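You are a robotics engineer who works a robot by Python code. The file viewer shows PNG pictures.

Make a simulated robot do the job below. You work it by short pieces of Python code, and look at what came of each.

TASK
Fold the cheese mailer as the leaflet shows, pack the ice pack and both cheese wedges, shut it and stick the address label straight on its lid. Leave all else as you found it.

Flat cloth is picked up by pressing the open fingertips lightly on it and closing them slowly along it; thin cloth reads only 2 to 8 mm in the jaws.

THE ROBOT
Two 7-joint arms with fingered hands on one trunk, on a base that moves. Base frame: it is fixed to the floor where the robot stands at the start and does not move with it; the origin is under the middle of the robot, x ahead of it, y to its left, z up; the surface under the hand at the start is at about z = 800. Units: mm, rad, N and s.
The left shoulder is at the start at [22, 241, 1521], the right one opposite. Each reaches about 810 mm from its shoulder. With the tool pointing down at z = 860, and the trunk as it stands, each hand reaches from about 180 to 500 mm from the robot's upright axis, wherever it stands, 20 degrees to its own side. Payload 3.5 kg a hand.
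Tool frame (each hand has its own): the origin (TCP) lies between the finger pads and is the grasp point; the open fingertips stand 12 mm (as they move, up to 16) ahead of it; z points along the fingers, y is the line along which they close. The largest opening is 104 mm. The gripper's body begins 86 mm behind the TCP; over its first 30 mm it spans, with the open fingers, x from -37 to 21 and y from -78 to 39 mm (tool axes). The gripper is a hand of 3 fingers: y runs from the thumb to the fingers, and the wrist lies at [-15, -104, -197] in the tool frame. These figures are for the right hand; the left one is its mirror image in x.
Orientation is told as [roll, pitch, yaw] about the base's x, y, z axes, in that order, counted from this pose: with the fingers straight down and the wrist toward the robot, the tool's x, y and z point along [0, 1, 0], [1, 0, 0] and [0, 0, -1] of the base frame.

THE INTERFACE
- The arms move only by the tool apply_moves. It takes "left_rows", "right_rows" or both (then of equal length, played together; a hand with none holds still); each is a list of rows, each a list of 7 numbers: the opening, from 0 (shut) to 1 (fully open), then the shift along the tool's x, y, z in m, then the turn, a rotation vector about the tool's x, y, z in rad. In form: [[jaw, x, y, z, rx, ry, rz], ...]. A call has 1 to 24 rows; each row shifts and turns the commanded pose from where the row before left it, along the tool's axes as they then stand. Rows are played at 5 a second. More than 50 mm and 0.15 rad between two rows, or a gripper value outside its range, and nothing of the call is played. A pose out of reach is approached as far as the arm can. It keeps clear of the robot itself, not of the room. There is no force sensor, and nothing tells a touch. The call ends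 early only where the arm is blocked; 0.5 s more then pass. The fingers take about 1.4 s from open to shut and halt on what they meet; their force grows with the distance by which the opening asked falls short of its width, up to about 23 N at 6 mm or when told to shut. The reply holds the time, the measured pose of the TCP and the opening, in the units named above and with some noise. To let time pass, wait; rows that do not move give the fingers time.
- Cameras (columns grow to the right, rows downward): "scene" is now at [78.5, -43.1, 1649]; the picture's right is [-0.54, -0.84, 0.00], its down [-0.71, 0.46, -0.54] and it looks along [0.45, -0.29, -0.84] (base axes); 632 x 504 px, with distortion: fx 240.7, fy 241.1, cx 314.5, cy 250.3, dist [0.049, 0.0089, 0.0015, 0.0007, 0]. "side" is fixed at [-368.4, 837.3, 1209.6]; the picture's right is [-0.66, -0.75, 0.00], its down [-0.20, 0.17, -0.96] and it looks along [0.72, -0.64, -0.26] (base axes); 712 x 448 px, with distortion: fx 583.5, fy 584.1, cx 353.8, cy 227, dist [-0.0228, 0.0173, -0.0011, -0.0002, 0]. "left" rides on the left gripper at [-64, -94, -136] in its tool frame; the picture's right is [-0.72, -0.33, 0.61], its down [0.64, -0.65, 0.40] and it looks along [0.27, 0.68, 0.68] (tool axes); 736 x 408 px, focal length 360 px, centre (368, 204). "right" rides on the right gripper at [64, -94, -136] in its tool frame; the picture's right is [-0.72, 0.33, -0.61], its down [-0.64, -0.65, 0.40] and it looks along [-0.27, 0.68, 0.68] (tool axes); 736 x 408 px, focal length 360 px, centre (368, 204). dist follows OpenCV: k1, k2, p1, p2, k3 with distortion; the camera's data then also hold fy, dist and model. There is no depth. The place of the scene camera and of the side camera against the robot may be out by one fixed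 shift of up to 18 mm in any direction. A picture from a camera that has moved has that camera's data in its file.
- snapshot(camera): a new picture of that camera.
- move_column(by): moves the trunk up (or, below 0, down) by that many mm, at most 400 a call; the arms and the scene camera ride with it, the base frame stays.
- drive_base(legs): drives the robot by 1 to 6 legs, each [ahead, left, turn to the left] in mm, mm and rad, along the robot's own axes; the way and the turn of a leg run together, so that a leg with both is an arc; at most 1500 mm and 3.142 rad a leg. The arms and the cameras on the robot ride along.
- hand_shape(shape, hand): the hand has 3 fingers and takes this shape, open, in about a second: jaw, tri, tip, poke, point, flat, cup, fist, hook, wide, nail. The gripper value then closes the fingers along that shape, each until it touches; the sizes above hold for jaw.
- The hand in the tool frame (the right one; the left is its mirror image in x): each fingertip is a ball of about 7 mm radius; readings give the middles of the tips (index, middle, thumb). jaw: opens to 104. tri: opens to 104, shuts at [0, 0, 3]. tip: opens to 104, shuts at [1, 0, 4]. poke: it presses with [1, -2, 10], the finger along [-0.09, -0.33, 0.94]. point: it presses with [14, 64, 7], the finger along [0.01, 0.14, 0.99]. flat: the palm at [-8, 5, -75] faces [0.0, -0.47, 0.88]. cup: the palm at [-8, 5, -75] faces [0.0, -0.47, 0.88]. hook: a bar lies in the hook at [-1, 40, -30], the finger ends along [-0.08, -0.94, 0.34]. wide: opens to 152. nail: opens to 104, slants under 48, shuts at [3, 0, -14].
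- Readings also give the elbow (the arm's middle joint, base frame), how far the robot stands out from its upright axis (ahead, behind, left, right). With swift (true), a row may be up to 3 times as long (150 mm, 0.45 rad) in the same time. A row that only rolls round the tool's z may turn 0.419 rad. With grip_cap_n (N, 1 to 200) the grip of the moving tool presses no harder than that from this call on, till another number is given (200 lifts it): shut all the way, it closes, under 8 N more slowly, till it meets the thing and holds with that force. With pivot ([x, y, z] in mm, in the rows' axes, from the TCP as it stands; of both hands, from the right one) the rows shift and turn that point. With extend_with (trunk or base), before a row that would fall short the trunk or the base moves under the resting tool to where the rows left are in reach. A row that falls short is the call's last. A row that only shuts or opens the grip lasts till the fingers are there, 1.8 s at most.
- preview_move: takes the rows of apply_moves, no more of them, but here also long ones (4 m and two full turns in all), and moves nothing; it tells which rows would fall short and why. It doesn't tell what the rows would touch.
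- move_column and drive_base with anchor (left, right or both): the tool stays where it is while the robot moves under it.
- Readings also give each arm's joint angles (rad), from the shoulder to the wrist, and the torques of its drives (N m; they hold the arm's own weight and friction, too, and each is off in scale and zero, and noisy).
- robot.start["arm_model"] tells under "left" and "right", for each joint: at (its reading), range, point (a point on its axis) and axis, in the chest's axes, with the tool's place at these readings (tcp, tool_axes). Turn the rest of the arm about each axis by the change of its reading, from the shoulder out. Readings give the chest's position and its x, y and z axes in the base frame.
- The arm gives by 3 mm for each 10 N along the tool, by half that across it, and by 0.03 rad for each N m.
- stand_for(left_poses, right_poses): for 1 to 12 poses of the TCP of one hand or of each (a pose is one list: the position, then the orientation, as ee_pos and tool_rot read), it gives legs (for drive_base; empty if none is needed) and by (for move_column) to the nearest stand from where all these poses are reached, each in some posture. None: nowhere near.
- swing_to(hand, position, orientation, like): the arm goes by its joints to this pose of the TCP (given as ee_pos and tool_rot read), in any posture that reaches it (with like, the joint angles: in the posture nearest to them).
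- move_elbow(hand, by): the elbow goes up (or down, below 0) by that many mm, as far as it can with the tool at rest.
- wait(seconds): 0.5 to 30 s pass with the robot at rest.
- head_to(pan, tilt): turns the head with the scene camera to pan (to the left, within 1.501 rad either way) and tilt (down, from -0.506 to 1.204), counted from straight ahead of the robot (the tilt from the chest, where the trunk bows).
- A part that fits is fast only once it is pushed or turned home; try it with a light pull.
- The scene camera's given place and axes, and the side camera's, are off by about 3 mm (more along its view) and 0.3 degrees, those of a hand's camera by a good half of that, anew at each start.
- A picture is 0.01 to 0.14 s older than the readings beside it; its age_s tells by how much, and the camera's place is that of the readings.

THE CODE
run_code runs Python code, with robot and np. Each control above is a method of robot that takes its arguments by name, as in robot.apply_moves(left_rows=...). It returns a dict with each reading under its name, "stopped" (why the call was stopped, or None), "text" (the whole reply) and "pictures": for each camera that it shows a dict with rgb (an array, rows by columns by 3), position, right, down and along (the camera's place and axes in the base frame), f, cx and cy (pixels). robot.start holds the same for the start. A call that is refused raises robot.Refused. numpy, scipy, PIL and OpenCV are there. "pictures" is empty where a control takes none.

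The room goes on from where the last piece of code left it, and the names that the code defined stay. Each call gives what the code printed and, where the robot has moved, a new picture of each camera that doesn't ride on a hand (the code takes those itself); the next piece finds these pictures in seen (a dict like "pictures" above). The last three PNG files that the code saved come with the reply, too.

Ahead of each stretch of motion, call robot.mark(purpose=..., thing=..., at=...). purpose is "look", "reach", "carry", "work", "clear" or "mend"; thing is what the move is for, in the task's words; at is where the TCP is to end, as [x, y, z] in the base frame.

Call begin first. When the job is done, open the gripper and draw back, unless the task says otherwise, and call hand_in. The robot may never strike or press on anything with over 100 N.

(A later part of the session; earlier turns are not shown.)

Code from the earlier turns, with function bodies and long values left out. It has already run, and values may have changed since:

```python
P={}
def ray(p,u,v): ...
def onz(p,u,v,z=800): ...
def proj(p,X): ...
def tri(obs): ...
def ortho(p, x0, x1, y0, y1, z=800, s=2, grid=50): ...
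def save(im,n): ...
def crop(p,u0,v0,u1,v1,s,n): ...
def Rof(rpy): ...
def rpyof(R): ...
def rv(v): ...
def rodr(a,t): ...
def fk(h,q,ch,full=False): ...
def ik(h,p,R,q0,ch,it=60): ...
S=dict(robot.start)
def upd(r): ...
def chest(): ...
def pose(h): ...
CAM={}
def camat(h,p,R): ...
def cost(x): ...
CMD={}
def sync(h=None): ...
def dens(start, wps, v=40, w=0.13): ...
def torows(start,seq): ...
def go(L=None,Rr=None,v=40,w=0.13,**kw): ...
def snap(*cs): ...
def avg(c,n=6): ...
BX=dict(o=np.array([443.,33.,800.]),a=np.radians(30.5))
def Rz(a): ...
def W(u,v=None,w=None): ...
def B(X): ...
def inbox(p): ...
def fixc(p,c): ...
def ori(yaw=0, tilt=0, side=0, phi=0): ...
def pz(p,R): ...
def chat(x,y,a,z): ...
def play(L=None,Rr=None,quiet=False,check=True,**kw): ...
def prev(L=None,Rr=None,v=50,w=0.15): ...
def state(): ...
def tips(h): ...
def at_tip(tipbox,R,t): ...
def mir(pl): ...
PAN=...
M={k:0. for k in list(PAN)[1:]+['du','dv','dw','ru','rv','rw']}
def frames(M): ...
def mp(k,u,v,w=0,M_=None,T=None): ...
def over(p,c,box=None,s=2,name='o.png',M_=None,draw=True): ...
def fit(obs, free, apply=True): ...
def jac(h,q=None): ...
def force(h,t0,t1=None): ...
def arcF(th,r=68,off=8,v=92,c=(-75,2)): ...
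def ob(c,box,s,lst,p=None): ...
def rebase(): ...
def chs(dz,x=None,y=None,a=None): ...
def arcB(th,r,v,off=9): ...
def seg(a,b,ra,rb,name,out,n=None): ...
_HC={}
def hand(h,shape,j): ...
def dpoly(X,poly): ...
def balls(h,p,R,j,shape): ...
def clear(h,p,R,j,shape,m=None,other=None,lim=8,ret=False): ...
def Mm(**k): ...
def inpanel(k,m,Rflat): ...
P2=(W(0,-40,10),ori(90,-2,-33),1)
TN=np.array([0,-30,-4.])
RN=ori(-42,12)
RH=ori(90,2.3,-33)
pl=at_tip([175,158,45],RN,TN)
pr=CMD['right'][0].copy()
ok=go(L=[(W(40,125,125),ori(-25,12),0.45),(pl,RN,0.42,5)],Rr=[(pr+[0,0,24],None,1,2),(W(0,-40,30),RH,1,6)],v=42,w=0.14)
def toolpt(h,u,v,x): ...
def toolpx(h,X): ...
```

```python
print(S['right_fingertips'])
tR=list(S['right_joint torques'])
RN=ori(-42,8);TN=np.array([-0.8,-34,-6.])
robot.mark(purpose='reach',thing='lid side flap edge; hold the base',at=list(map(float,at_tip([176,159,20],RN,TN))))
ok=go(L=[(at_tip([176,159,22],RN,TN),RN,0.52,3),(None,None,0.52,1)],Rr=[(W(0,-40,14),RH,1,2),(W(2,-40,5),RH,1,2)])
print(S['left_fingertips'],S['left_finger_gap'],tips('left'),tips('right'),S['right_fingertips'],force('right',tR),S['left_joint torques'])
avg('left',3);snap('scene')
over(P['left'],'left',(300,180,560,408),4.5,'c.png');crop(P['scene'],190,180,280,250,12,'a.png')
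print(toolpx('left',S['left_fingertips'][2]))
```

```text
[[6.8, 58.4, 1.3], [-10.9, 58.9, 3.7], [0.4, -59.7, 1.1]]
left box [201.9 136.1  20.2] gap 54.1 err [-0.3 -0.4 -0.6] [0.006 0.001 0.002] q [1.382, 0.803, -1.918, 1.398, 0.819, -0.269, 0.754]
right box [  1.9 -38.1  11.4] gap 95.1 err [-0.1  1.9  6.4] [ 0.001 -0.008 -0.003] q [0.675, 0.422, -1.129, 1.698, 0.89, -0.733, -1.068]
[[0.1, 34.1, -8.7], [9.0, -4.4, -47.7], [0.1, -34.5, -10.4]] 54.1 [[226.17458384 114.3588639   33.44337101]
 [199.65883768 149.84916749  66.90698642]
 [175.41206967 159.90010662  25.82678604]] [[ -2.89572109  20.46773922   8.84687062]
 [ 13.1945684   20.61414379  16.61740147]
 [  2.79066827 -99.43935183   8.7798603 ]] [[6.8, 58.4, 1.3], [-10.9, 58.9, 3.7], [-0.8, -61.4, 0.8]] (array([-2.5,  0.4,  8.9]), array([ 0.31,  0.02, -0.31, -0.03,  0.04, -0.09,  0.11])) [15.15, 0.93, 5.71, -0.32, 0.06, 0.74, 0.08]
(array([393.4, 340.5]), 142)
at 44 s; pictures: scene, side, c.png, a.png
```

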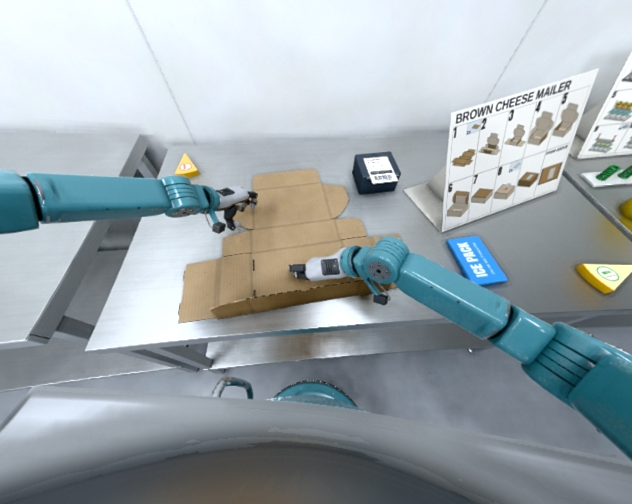

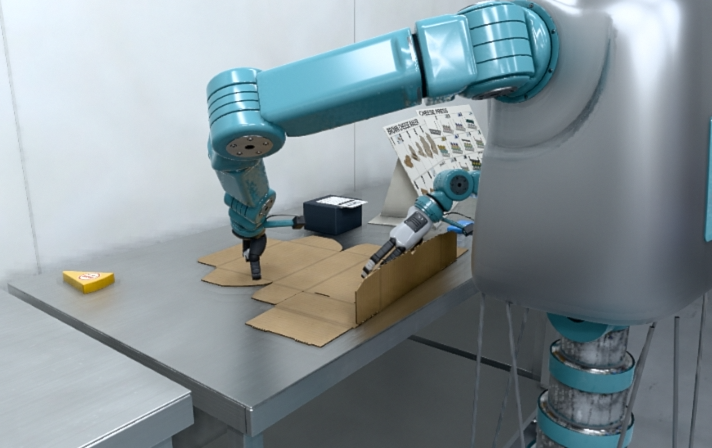

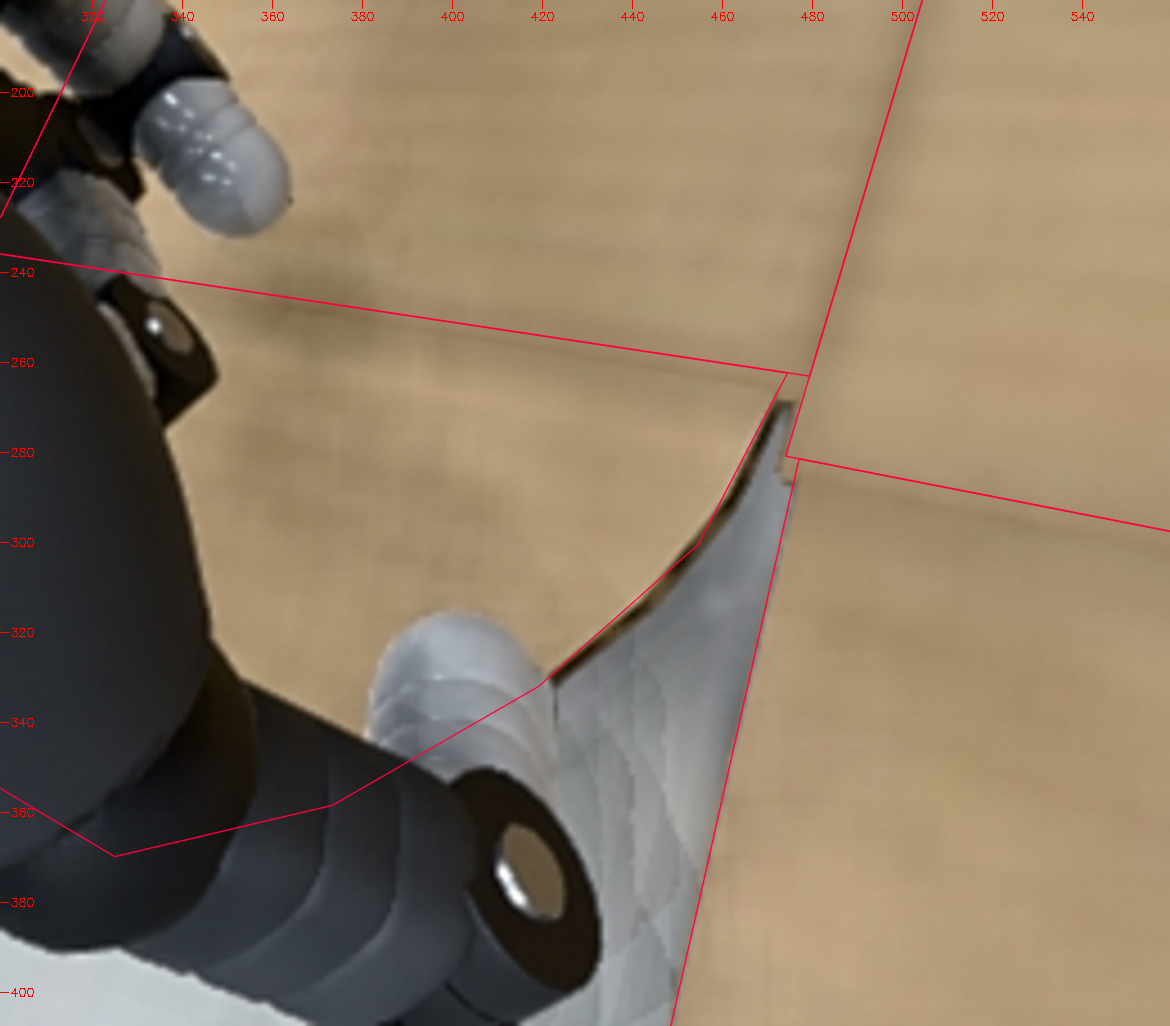

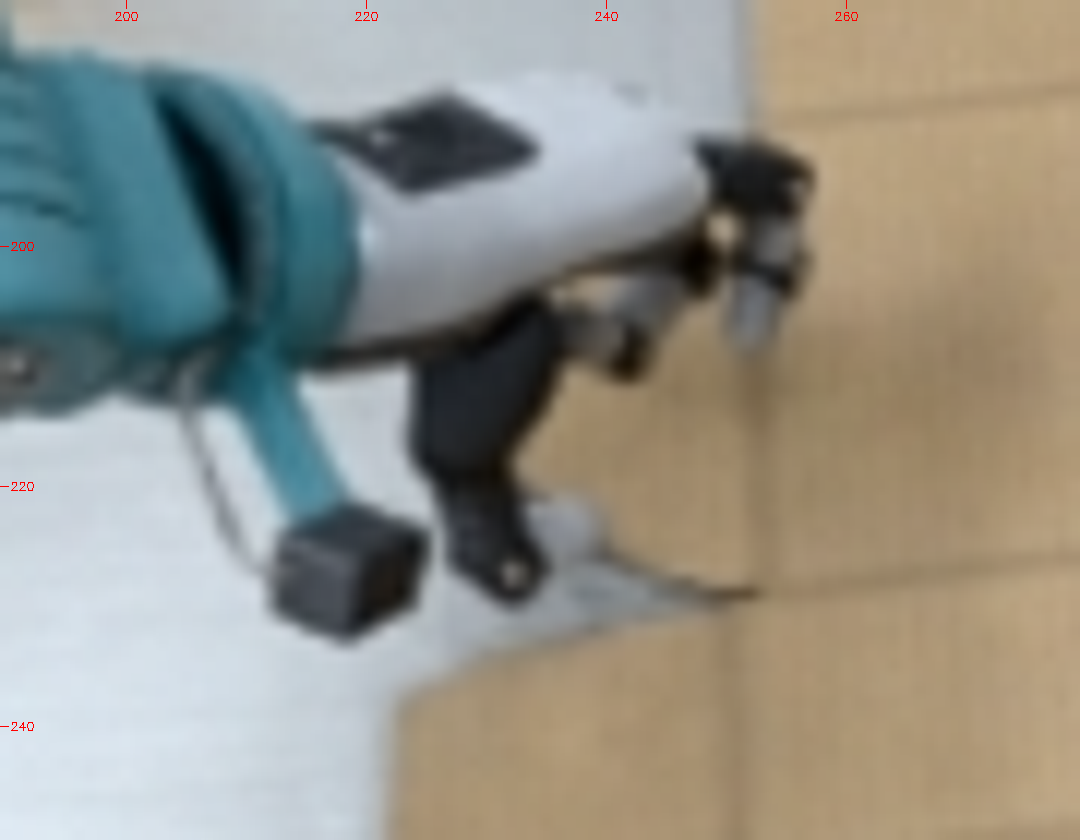

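```python
TN=np.array([0.1,-34.5,-10.4]);tL=list(S['left_joint torques'])
nd=np.array([np.cos(np.radians(42)),-np.sin(np.radians(42)),0])
t0_=np.array([174.5,160.7,7.0])
robot.mark(purpose='work',thing='nail under the lid side flap',at=list(map(float,at_tip(t0_+11*nd,RN,TN))))
ok=go(L=[(at_tip(t0_+[0,0,5],RN,TN),RN,0.52,1),(at_tip(t0_,RN,TN),RN,0.52,2)],Rr=[(W(3,-40,1),RH,1,2)])
print(S['left_fingertips'],tips('left'),force('left',tL),force('right',tR),S['right_fingertips'])
snap('left');over(P['left'],'left',(300,180,560,408),4.5,'a.png')
```

```text
left box [200.3 136.3   2.6] gap 53.9 err [-0.6 -0.5  1.1] [ 0.005 -0.001  0.003] q [1.33, 0.782, -1.895, 1.351, 0.789, -0.246, 0.761]
right box [  2.5 -37.6  13.3] gap 92.9 err [-0.5  2.4 12.3] [ 0.01  -0.015 -0.003] q [0.675, 0.424, -1.129, 1.695, 0.899, -0.723, -1.077]
[[0.1, 34.1, -8.7], [9.0, -4.4, -47.7], [-0.7, -34.7, -10.9]] [[224.58242411 114.64345608  15.90855552]
 [197.98140923 150.15181784  49.2852278 ]
 [173.05207493 159.70353495   8.61935769]] (array([ 1.1, -0.2,  2.3]), array([-0.  , -0.02,  0.04,  0.04, -0.08, -0.16,  0.01])) (array([-1.9, -1.1, 16.9]), array([ 0.27,  0.04, -0.31,  0.  , -0.04, -0.04,  0.06])) [[5.6, 52.6, 4.3], [-10.9, 58.9, 3.7], [-0.6, -60.6, 1.0]]
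at 45 s; pictures: scene, side, a.png
```

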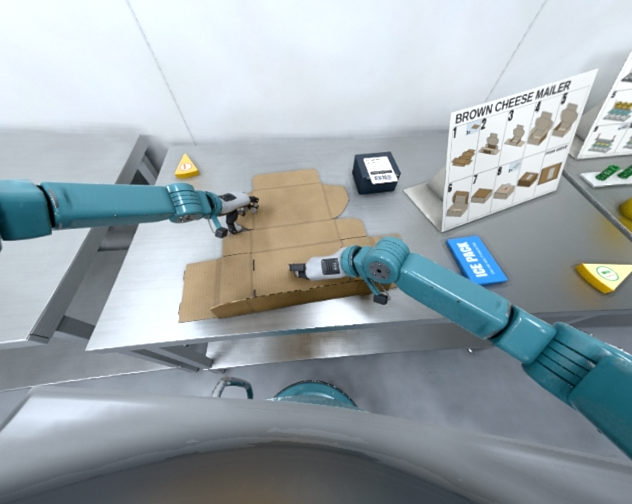

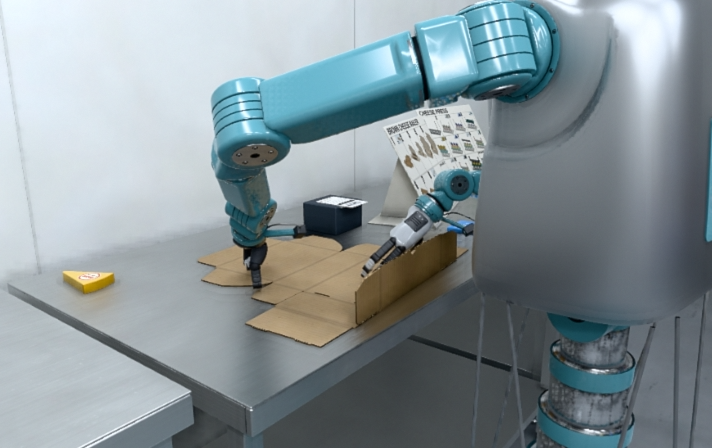

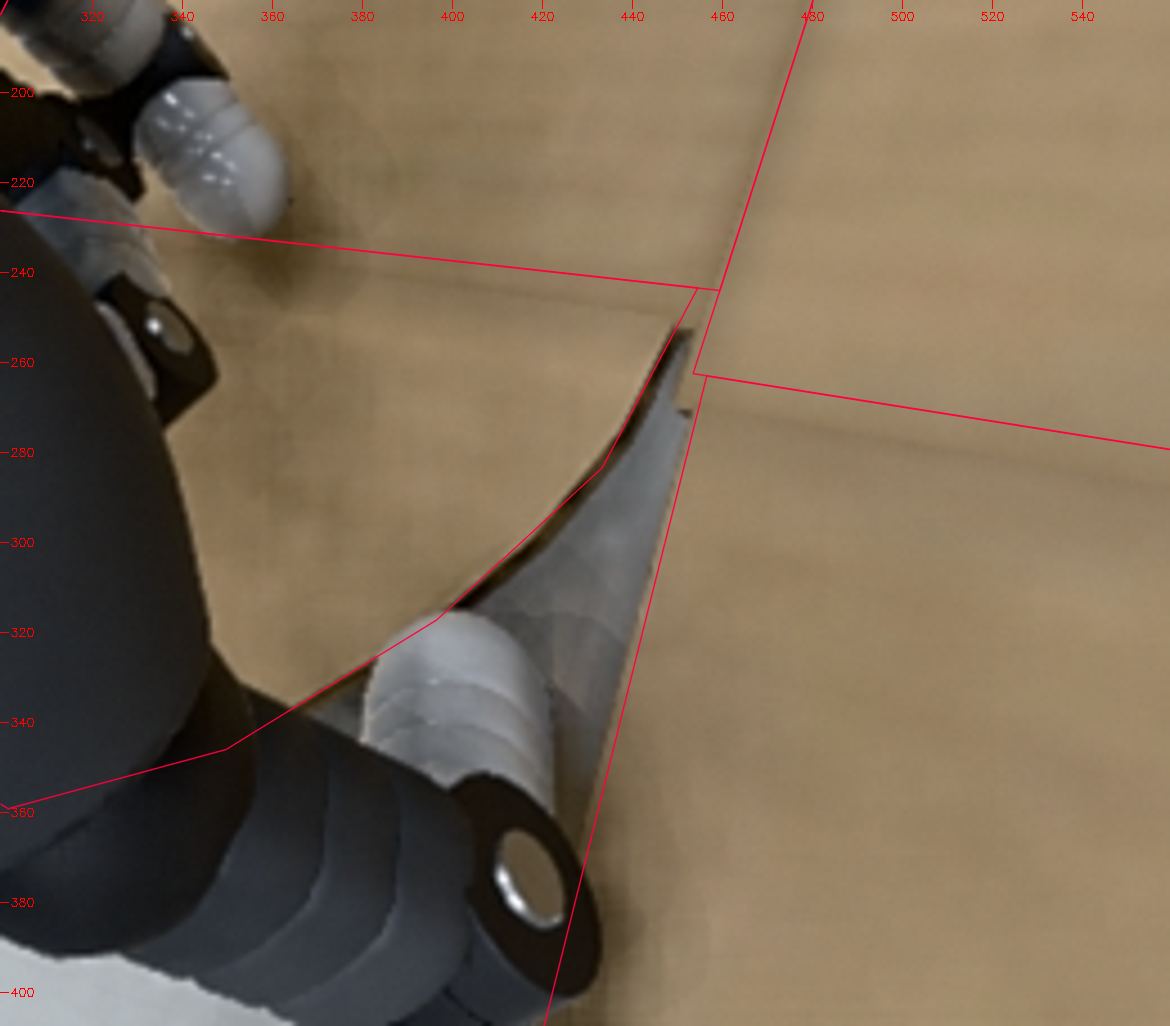

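```python
ok=go(L=[(at_tip(t0_+12*nd,RN,TN),RN,0.52,3)])
print(S['left_fingertips'],tips('left'),force('left',tL))
snap('left');over(P['left'],'left',(300,180,560,408),4.5,'a.png')
```

```text
left box [208.1 129.8   3.6] gap 54.2 err [-1.7  1.   2.1] [0.01  0.004 0.004] q [1.36, 0.74, -1.939, 1.304, 0.848, -0.229, 0.74]
right box [  3.3 -37.7  13.9] gap 91.8 err [ 0.3  2.3 12.9] [ 0.01  -0.014 -0.002] q [0.677, 0.424, -1.127, 1.693, 0.902, -0.717, -1.079]
[[0.1, 34.1, -8.7], [9.0, -4.4, -47.7], [-1.2, -35.5, -9.8]] [[232.43755086 108.00724491  16.7129381 ]
 [205.9324928  143.32482254  50.36721877]
 [180.0617745  153.15771798   8.63377772]] (array([-3.4,  2.9,  4.8]), array([ 0.07,  0.01, -0.17, -0.04,  0.  ,  0.27,  0.  ]))
at 48 s; pictures: scene, side, a.png
```

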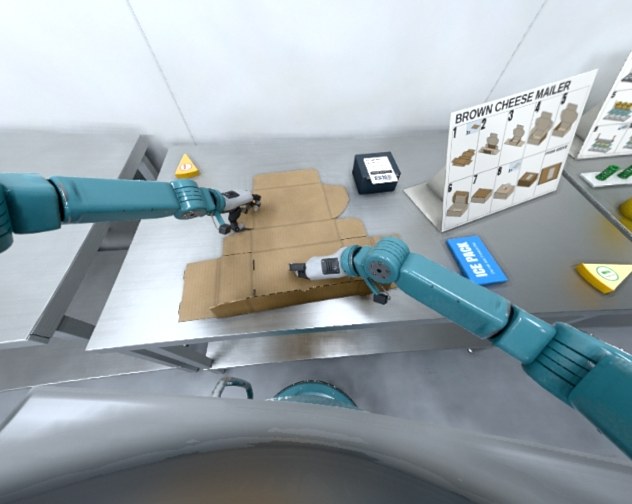

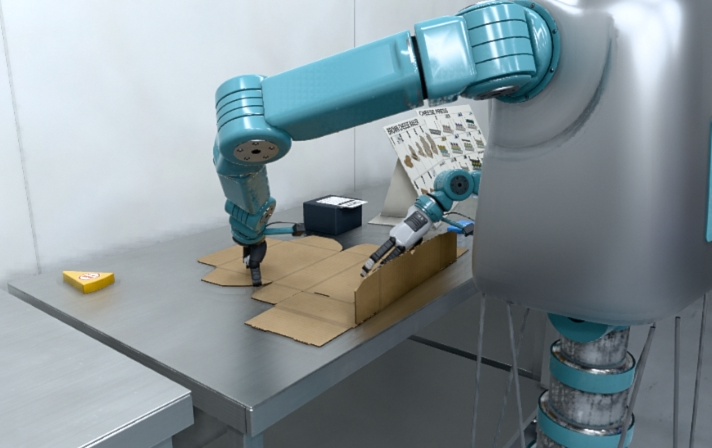

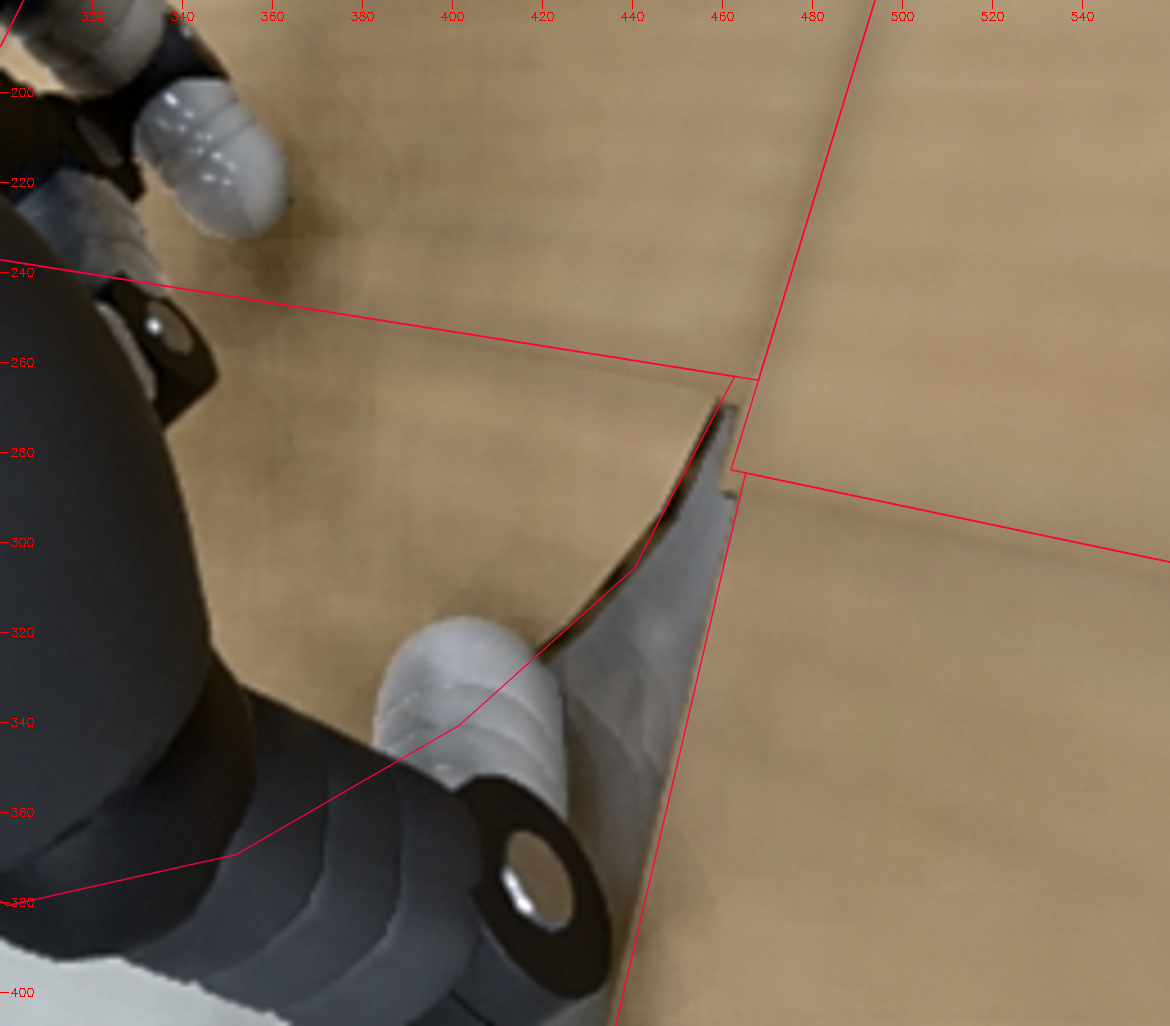

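```python
def nailpose(th,al,tl,fr=0.85,pt=(183.5,152.5,6.5)):
    m=Mm(B=th,DL=al);R=inpanel('DL',Mm(B=th*fr,DL=al*fr),ori(-42,tl));return at_tip(mp('DL',*pt,M_=m),R,TN),R
robot.mark(purpose='work',thing='raise the back wall by the lid flap',at=list(map(float,nailpose(30,38,28)[0])))
ok=go(L=[(*nailpose(*a),0.52,1) for a in[(1,5,10),(4,11,13),(8,16,16),(12,21,19)]])
print(S['left_fingertips'],tips('left'),force('left',tL))
snap('left','side');M.update(B=12,DL=21)
over(P['left'],'left',(300,130,600,408),3.5,'a.png');over(P['side'],'side',(170,170,480,370),4.5,'b.png')
```

```text
left box [203.5 124.2  37.7] gap 54.2 err [-1.2 -0.1 -1.5] [0.003 0.005 0.002] q [1.136, 0.812, -1.595, 1.602, 0.12, -0.651, 0.962]
right box [  3.5 -36.7  13.3] gap 91.3 err [ 0.5  3.3 12.3] [ 0.014 -0.011 -0.001] q [0.675, 0.424, -1.127, 1.693, 0.904, -0.717, -1.08]
[[0.1, 34.1, -8.7], [9.0, -4.4, -47.7], [0.2, -34.3, -11.1]] [[222.98311492  99.57851894  53.5898173 ]
 [186.74901239 129.49181342  83.1658993 ]
 [176.03071655 147.45209018  39.88129935]] (array([ 5.8, -2.8, -3.1]), array([-1.22,  0.05,  1.42,  0.16, -0.95, -0.33,  0.1 ]))
at 50 s; pictures: scene, side, a.png, b.png
```

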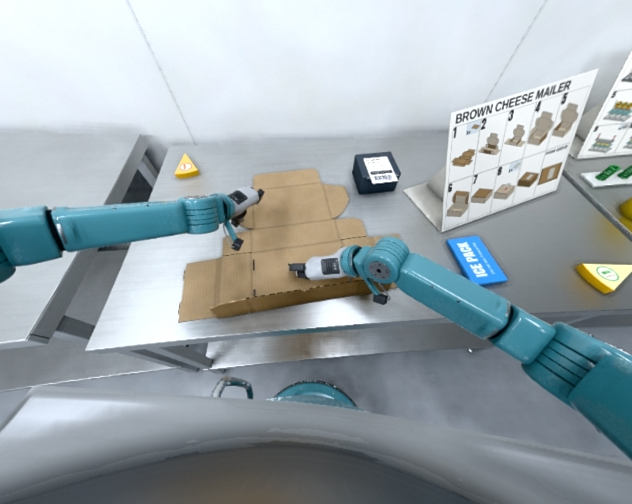

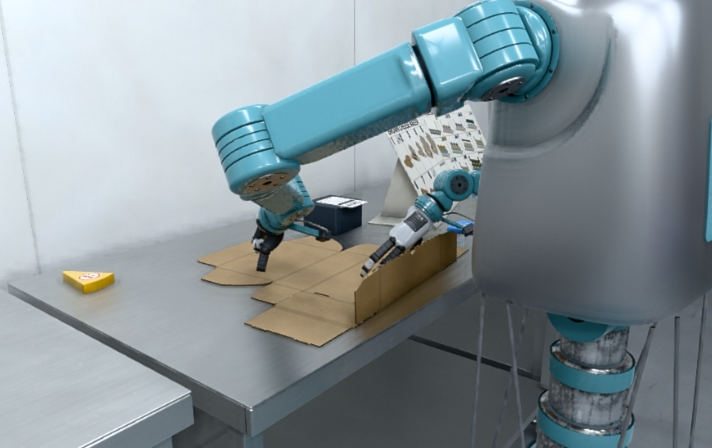

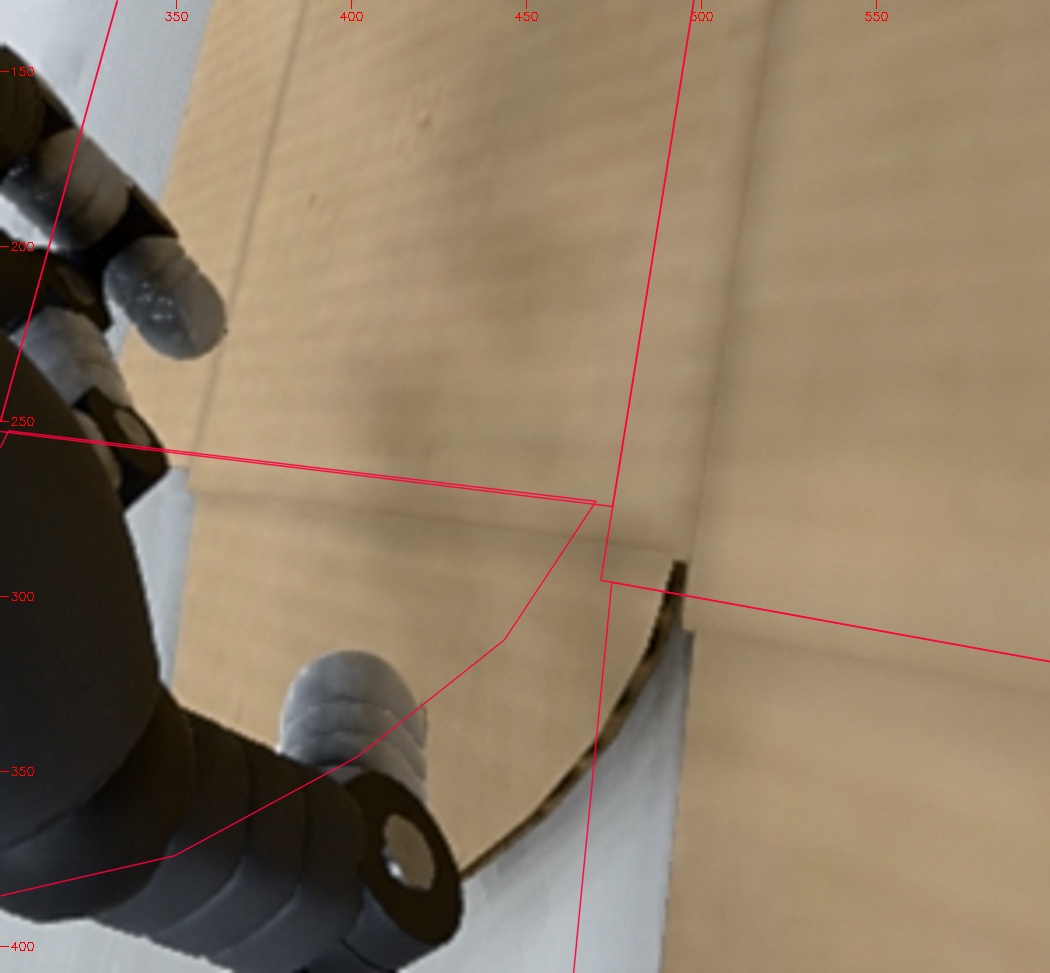

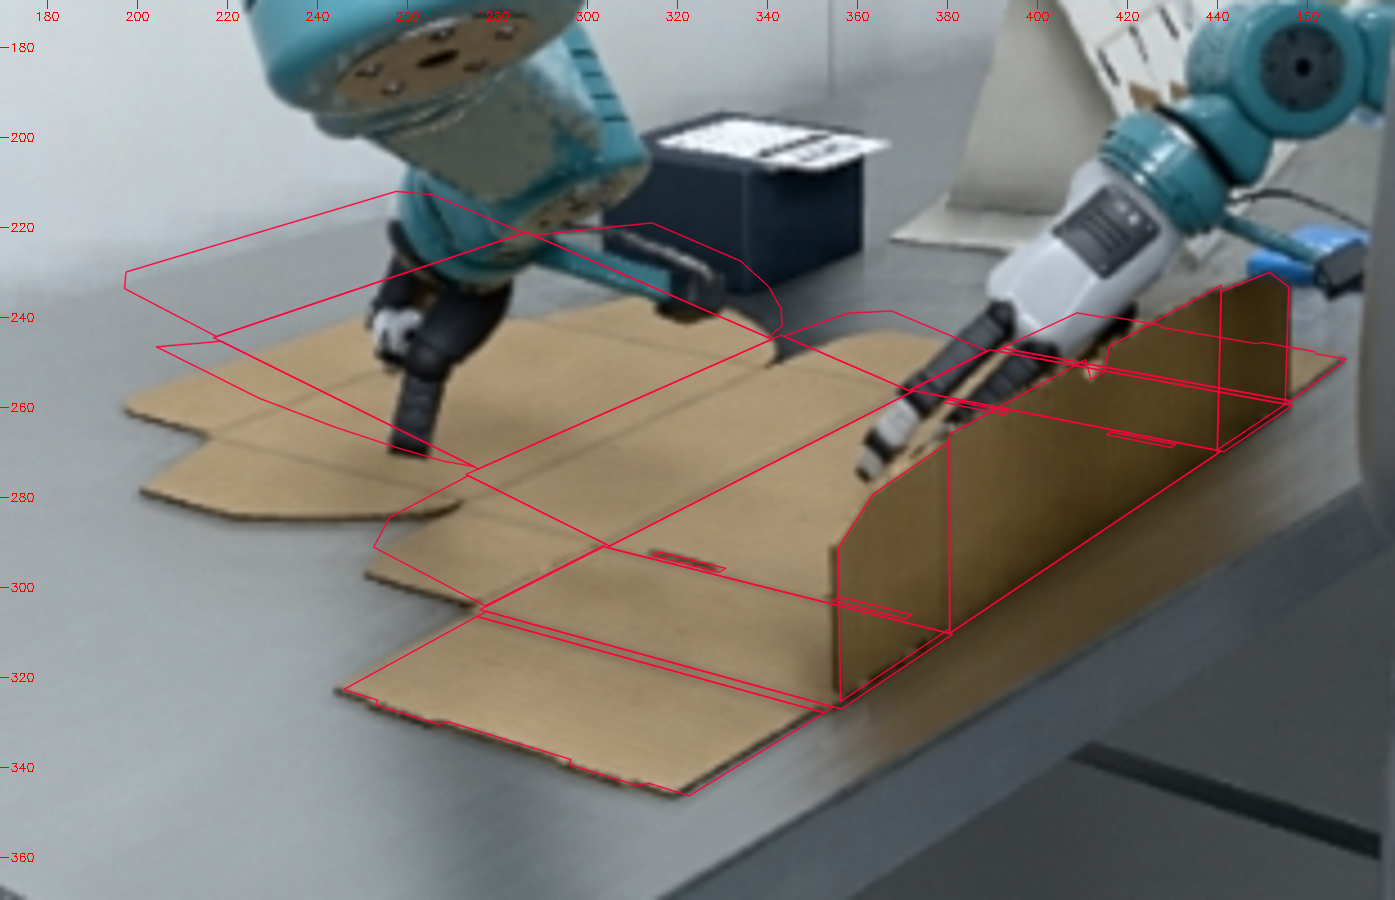

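```python
M.update(B=0,DL=0)
obs=ob('left',(300,130),3.5,[('lid',164.5,116,697,553),('lid',328,116,192,492),('B',162.5,124.5,692,632)])+ob('side',(170,170),4.5,[('L2',79,293.5,335,660),('L2',-79,293.5,678,792)])
fit(obs,['du','dv','rw']);rebase()
RN=ori(-60,3);TN=np.array([0,-31,-14.]);nd=np.array([0.5,-0.866,0])
e_=np.array([220,180.5,0]);t0_=e_-13*nd+[0,0,6.5]
robot.mark(purpose='mend',thing='nail under the lid side flap again',at=list(map(float,at_tip(t0_,RN,TN))))
ok=go(L=[(at_tip(t0_+[0,0,16],RN,TN),RN,0.45,3),(at_tip(t0_+[0,0,4],RN,TN),RN,0.45,1),(at_tip(t0_,RN,TN),RN,0.45,2)],w=0.15)
print(S['left_fingertips'],tips('left'));tL=list(S['left_joint torques'])
snap('left');over(P['left'],'left',(300,180,560,408),4.5,'a.png')
```

```text
{'du': 1.3, 'dv': 2.9, 'rw': -0.2} [[-0.8, 0.7], [-0.9, -0.0], [1.2, -1.2], [-0.3, 6.7], [0.1, 1.2]]
[425.84590538  65.00603757 800.        ] 15.610910834401368
left box [229.  162.3  -3.4] gap 45.7 err [-0.4 -2.   2.5] [ 0.005 -0.002 -0.003] q [1.056, 0.649, -1.218, 0.885, 1.78, -0.7, -0.909]
right box [  0.6 -41.9  11.4] gap 91.5 err [-1.2  1.  10.4] [-0.012 -0.021 -0.009] q [0.675, 0.419, -1.127, 1.707, 0.857, -0.747, -1.045]
[[-1.0, 30.1, -14.0], [9.0, -4.4, -47.7], [-1.0, -30.8, -14.5]] [[242.63615753 136.25533737  12.08170813]
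 [233.19682052 172.50335821  44.06482715]
 [212.38172483 189.04980225   9.53734561]]
at 54 s; pictures: scene, side, a.png
```

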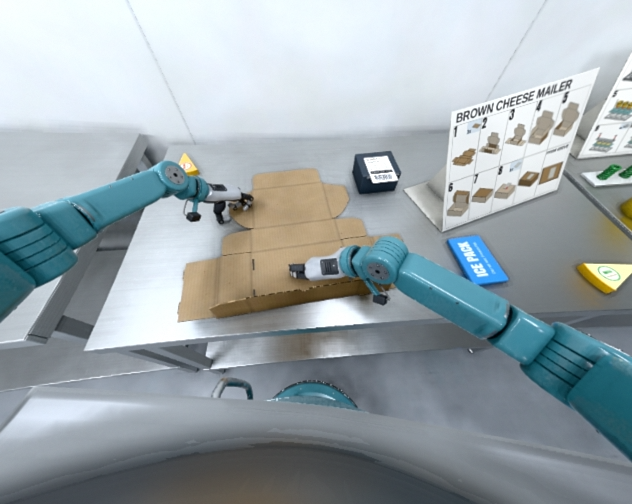

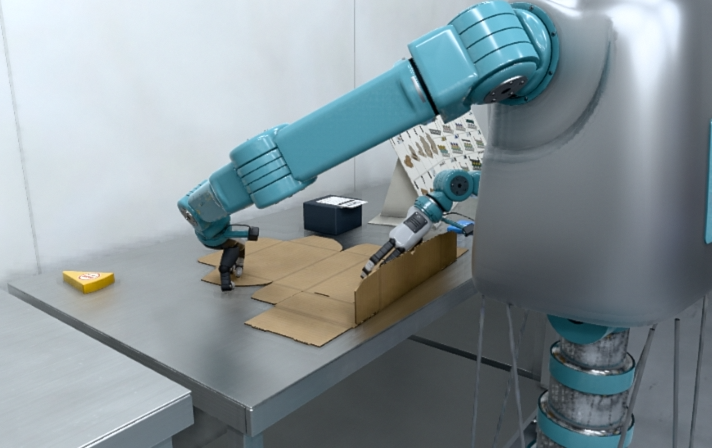

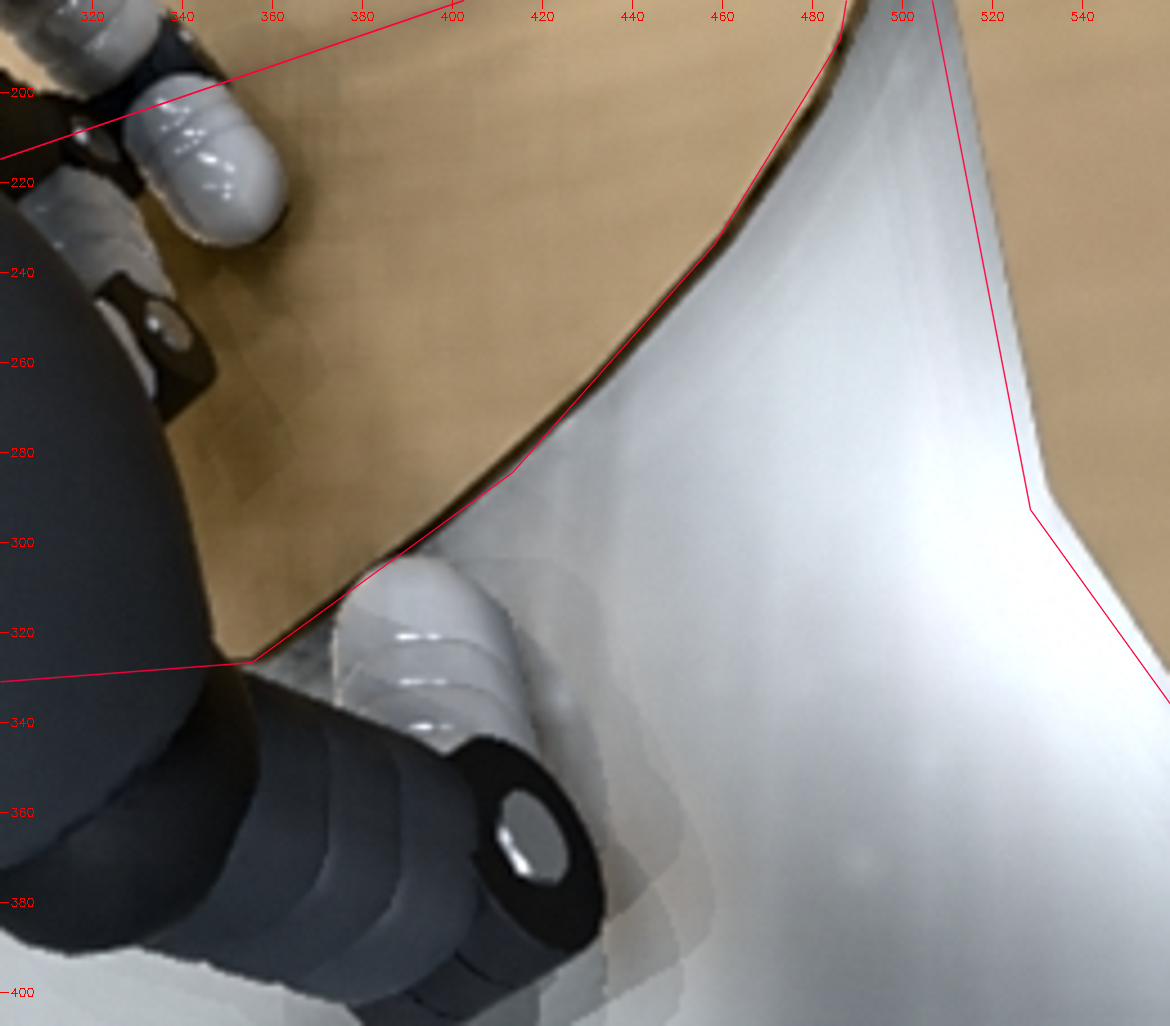

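```python
avg('side',8);crop(P['side'],205,255,265,300,20,'b.png')
avg('scene',6);crop(P['scene'],205,190,265,235,20,'a.png')
print(proj(fixc(P['side'],'side'),W(tips('left'))),proj(fixc(P['side'],'side'),W(tips('left')*[1,1,0])))
```

```text
[[237.57343458 272.39791754]
 [227.22323294 263.11282375]
 [229.93259183 284.29268282]] [[237.89110574 278.00146617]
 [228.52159654 284.25018776]
 [230.21437664 288.91735362]]
at 57 s; pictures: b.png, a.png
```

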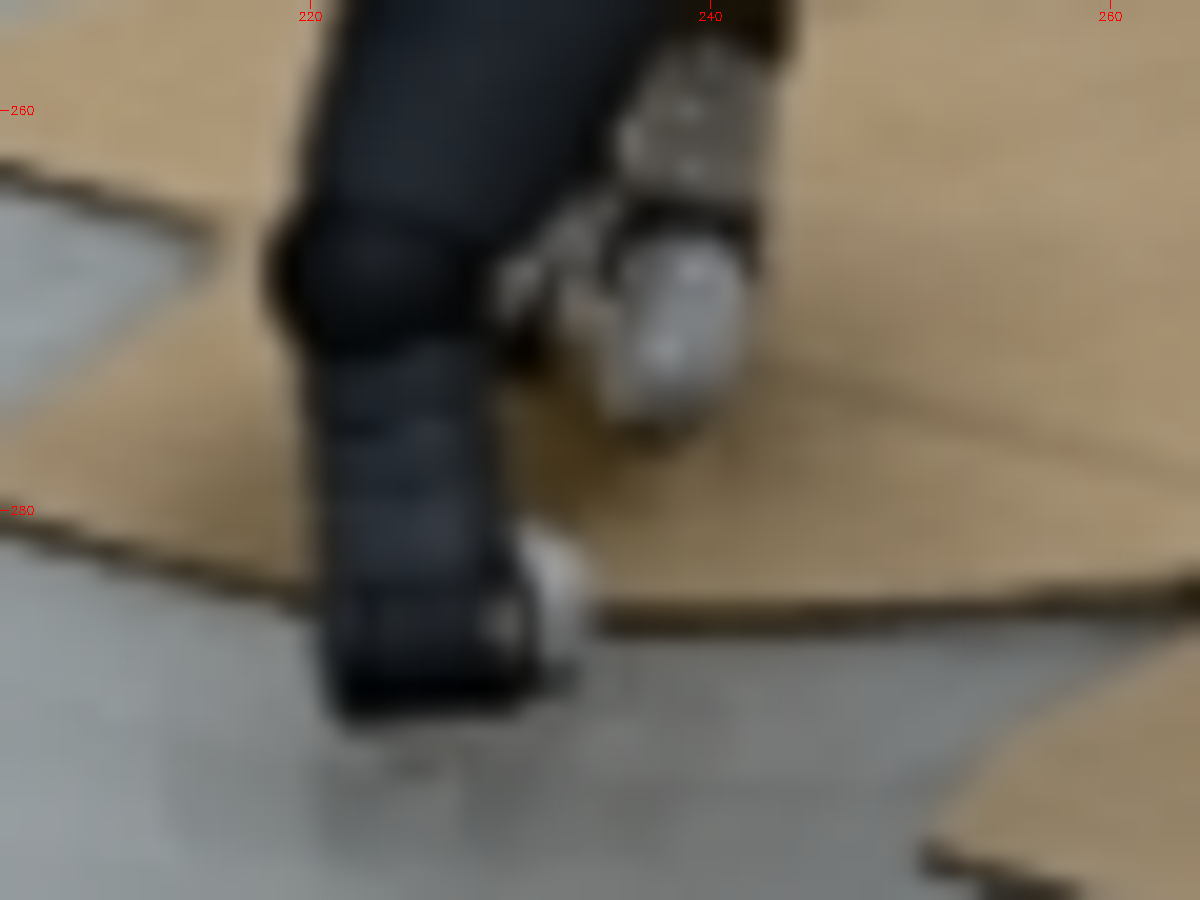

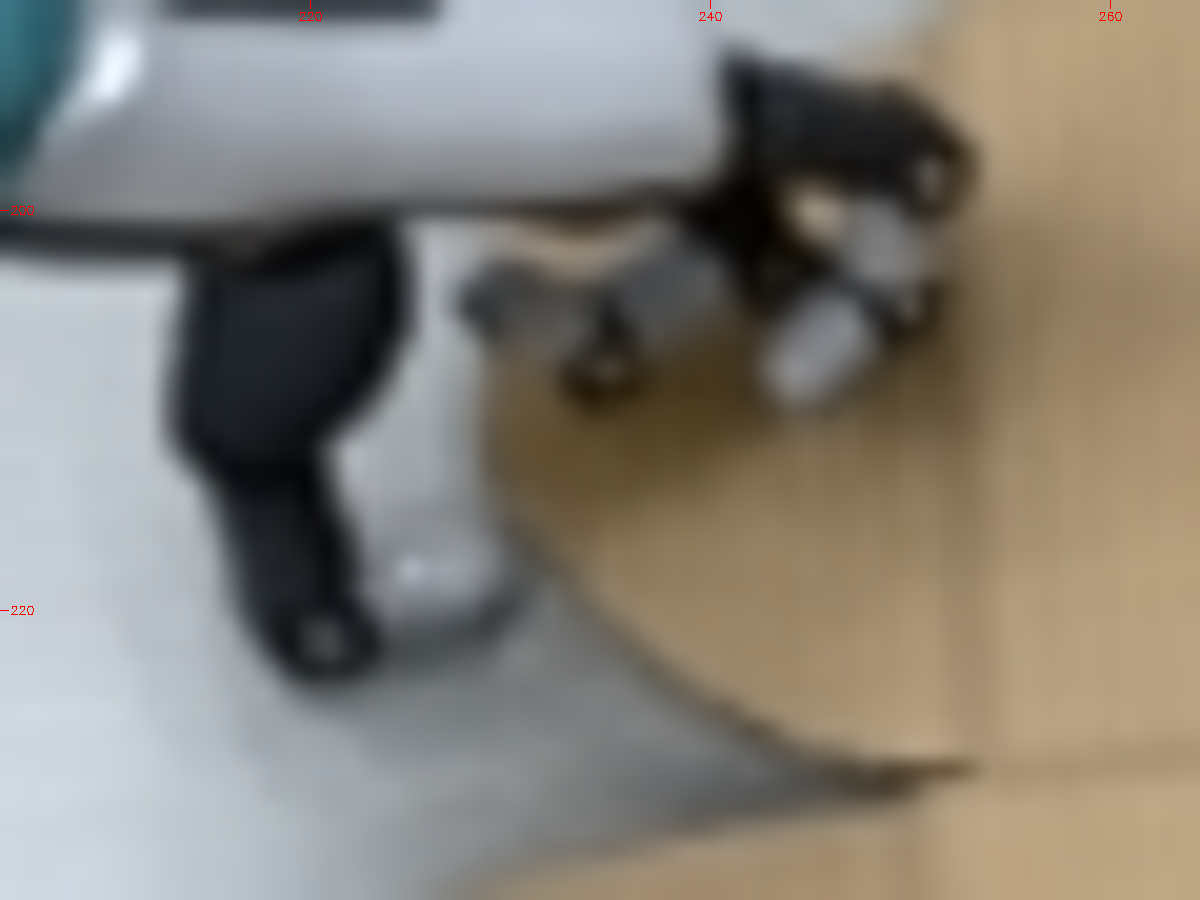

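```python
t1_=t0_+10.5*nd
ok=go(L=[(at_tip(t1_,RN,TN),RN,0.45,2)],quiet=True)
print(S['left_fingertips'],tips('left')[2],force('left',tL))
snap('left');over(P['left'],'left',(300,180,560,408),4,'a.png')
t2_=t1_+[0,-1,9]
ok=go(L=[(at_tip(t2_,RN,TN),RN,0.45,2)])
print(S['left_fingertips'],tips('left')[2],force('left',tL))
snap('left','side');over(P['left'],'left',(300,180,560,408),4,'b.png');over(P['side'],'side',(190,240,300,310),10,'c.png')
```

```text
[[-0.7, 28.7, -14.0], [9.0, -4.4, -47.7], [-1.0, -30.8, -14.5]] [215.99331435 182.34883836   8.17434788] (array([-3.5,  3.8,  3.9]), array([ 0.34, -0.19, -0.42, -0.35,  0.05, -0.29,  0.08]))
left box [232.8 154.7   0.6] gap 48.6 err [-1.8  0.4 -2.5] [ 0.007  0.    -0.002] q [1.075, 0.632, -1.223, 0.878, 1.758, -0.707, -0.88]
right box [  2.1 -39.7  14.9] gap 91.5 err [ 0.4  3.2 13.9] [ 0.013 -0.012 -0.003] q [0.679, 0.424, -1.126, 1.703, 0.899, -0.726, -1.072]
[[-0.8, 31.1, -14.2], [9.0, -4.4, -47.7], [-0.8, -31.4, -13.5]] [216.07137955 181.97905078  12.60567115] (array([-1. ,  1.9, -5.5]), array([ 0.14, -0.13, -0.11, -0.34,  0.25, -0.2 ,  0.06]))
at 62 s; pictures: scene, side, a.png, b.png, c.png
```

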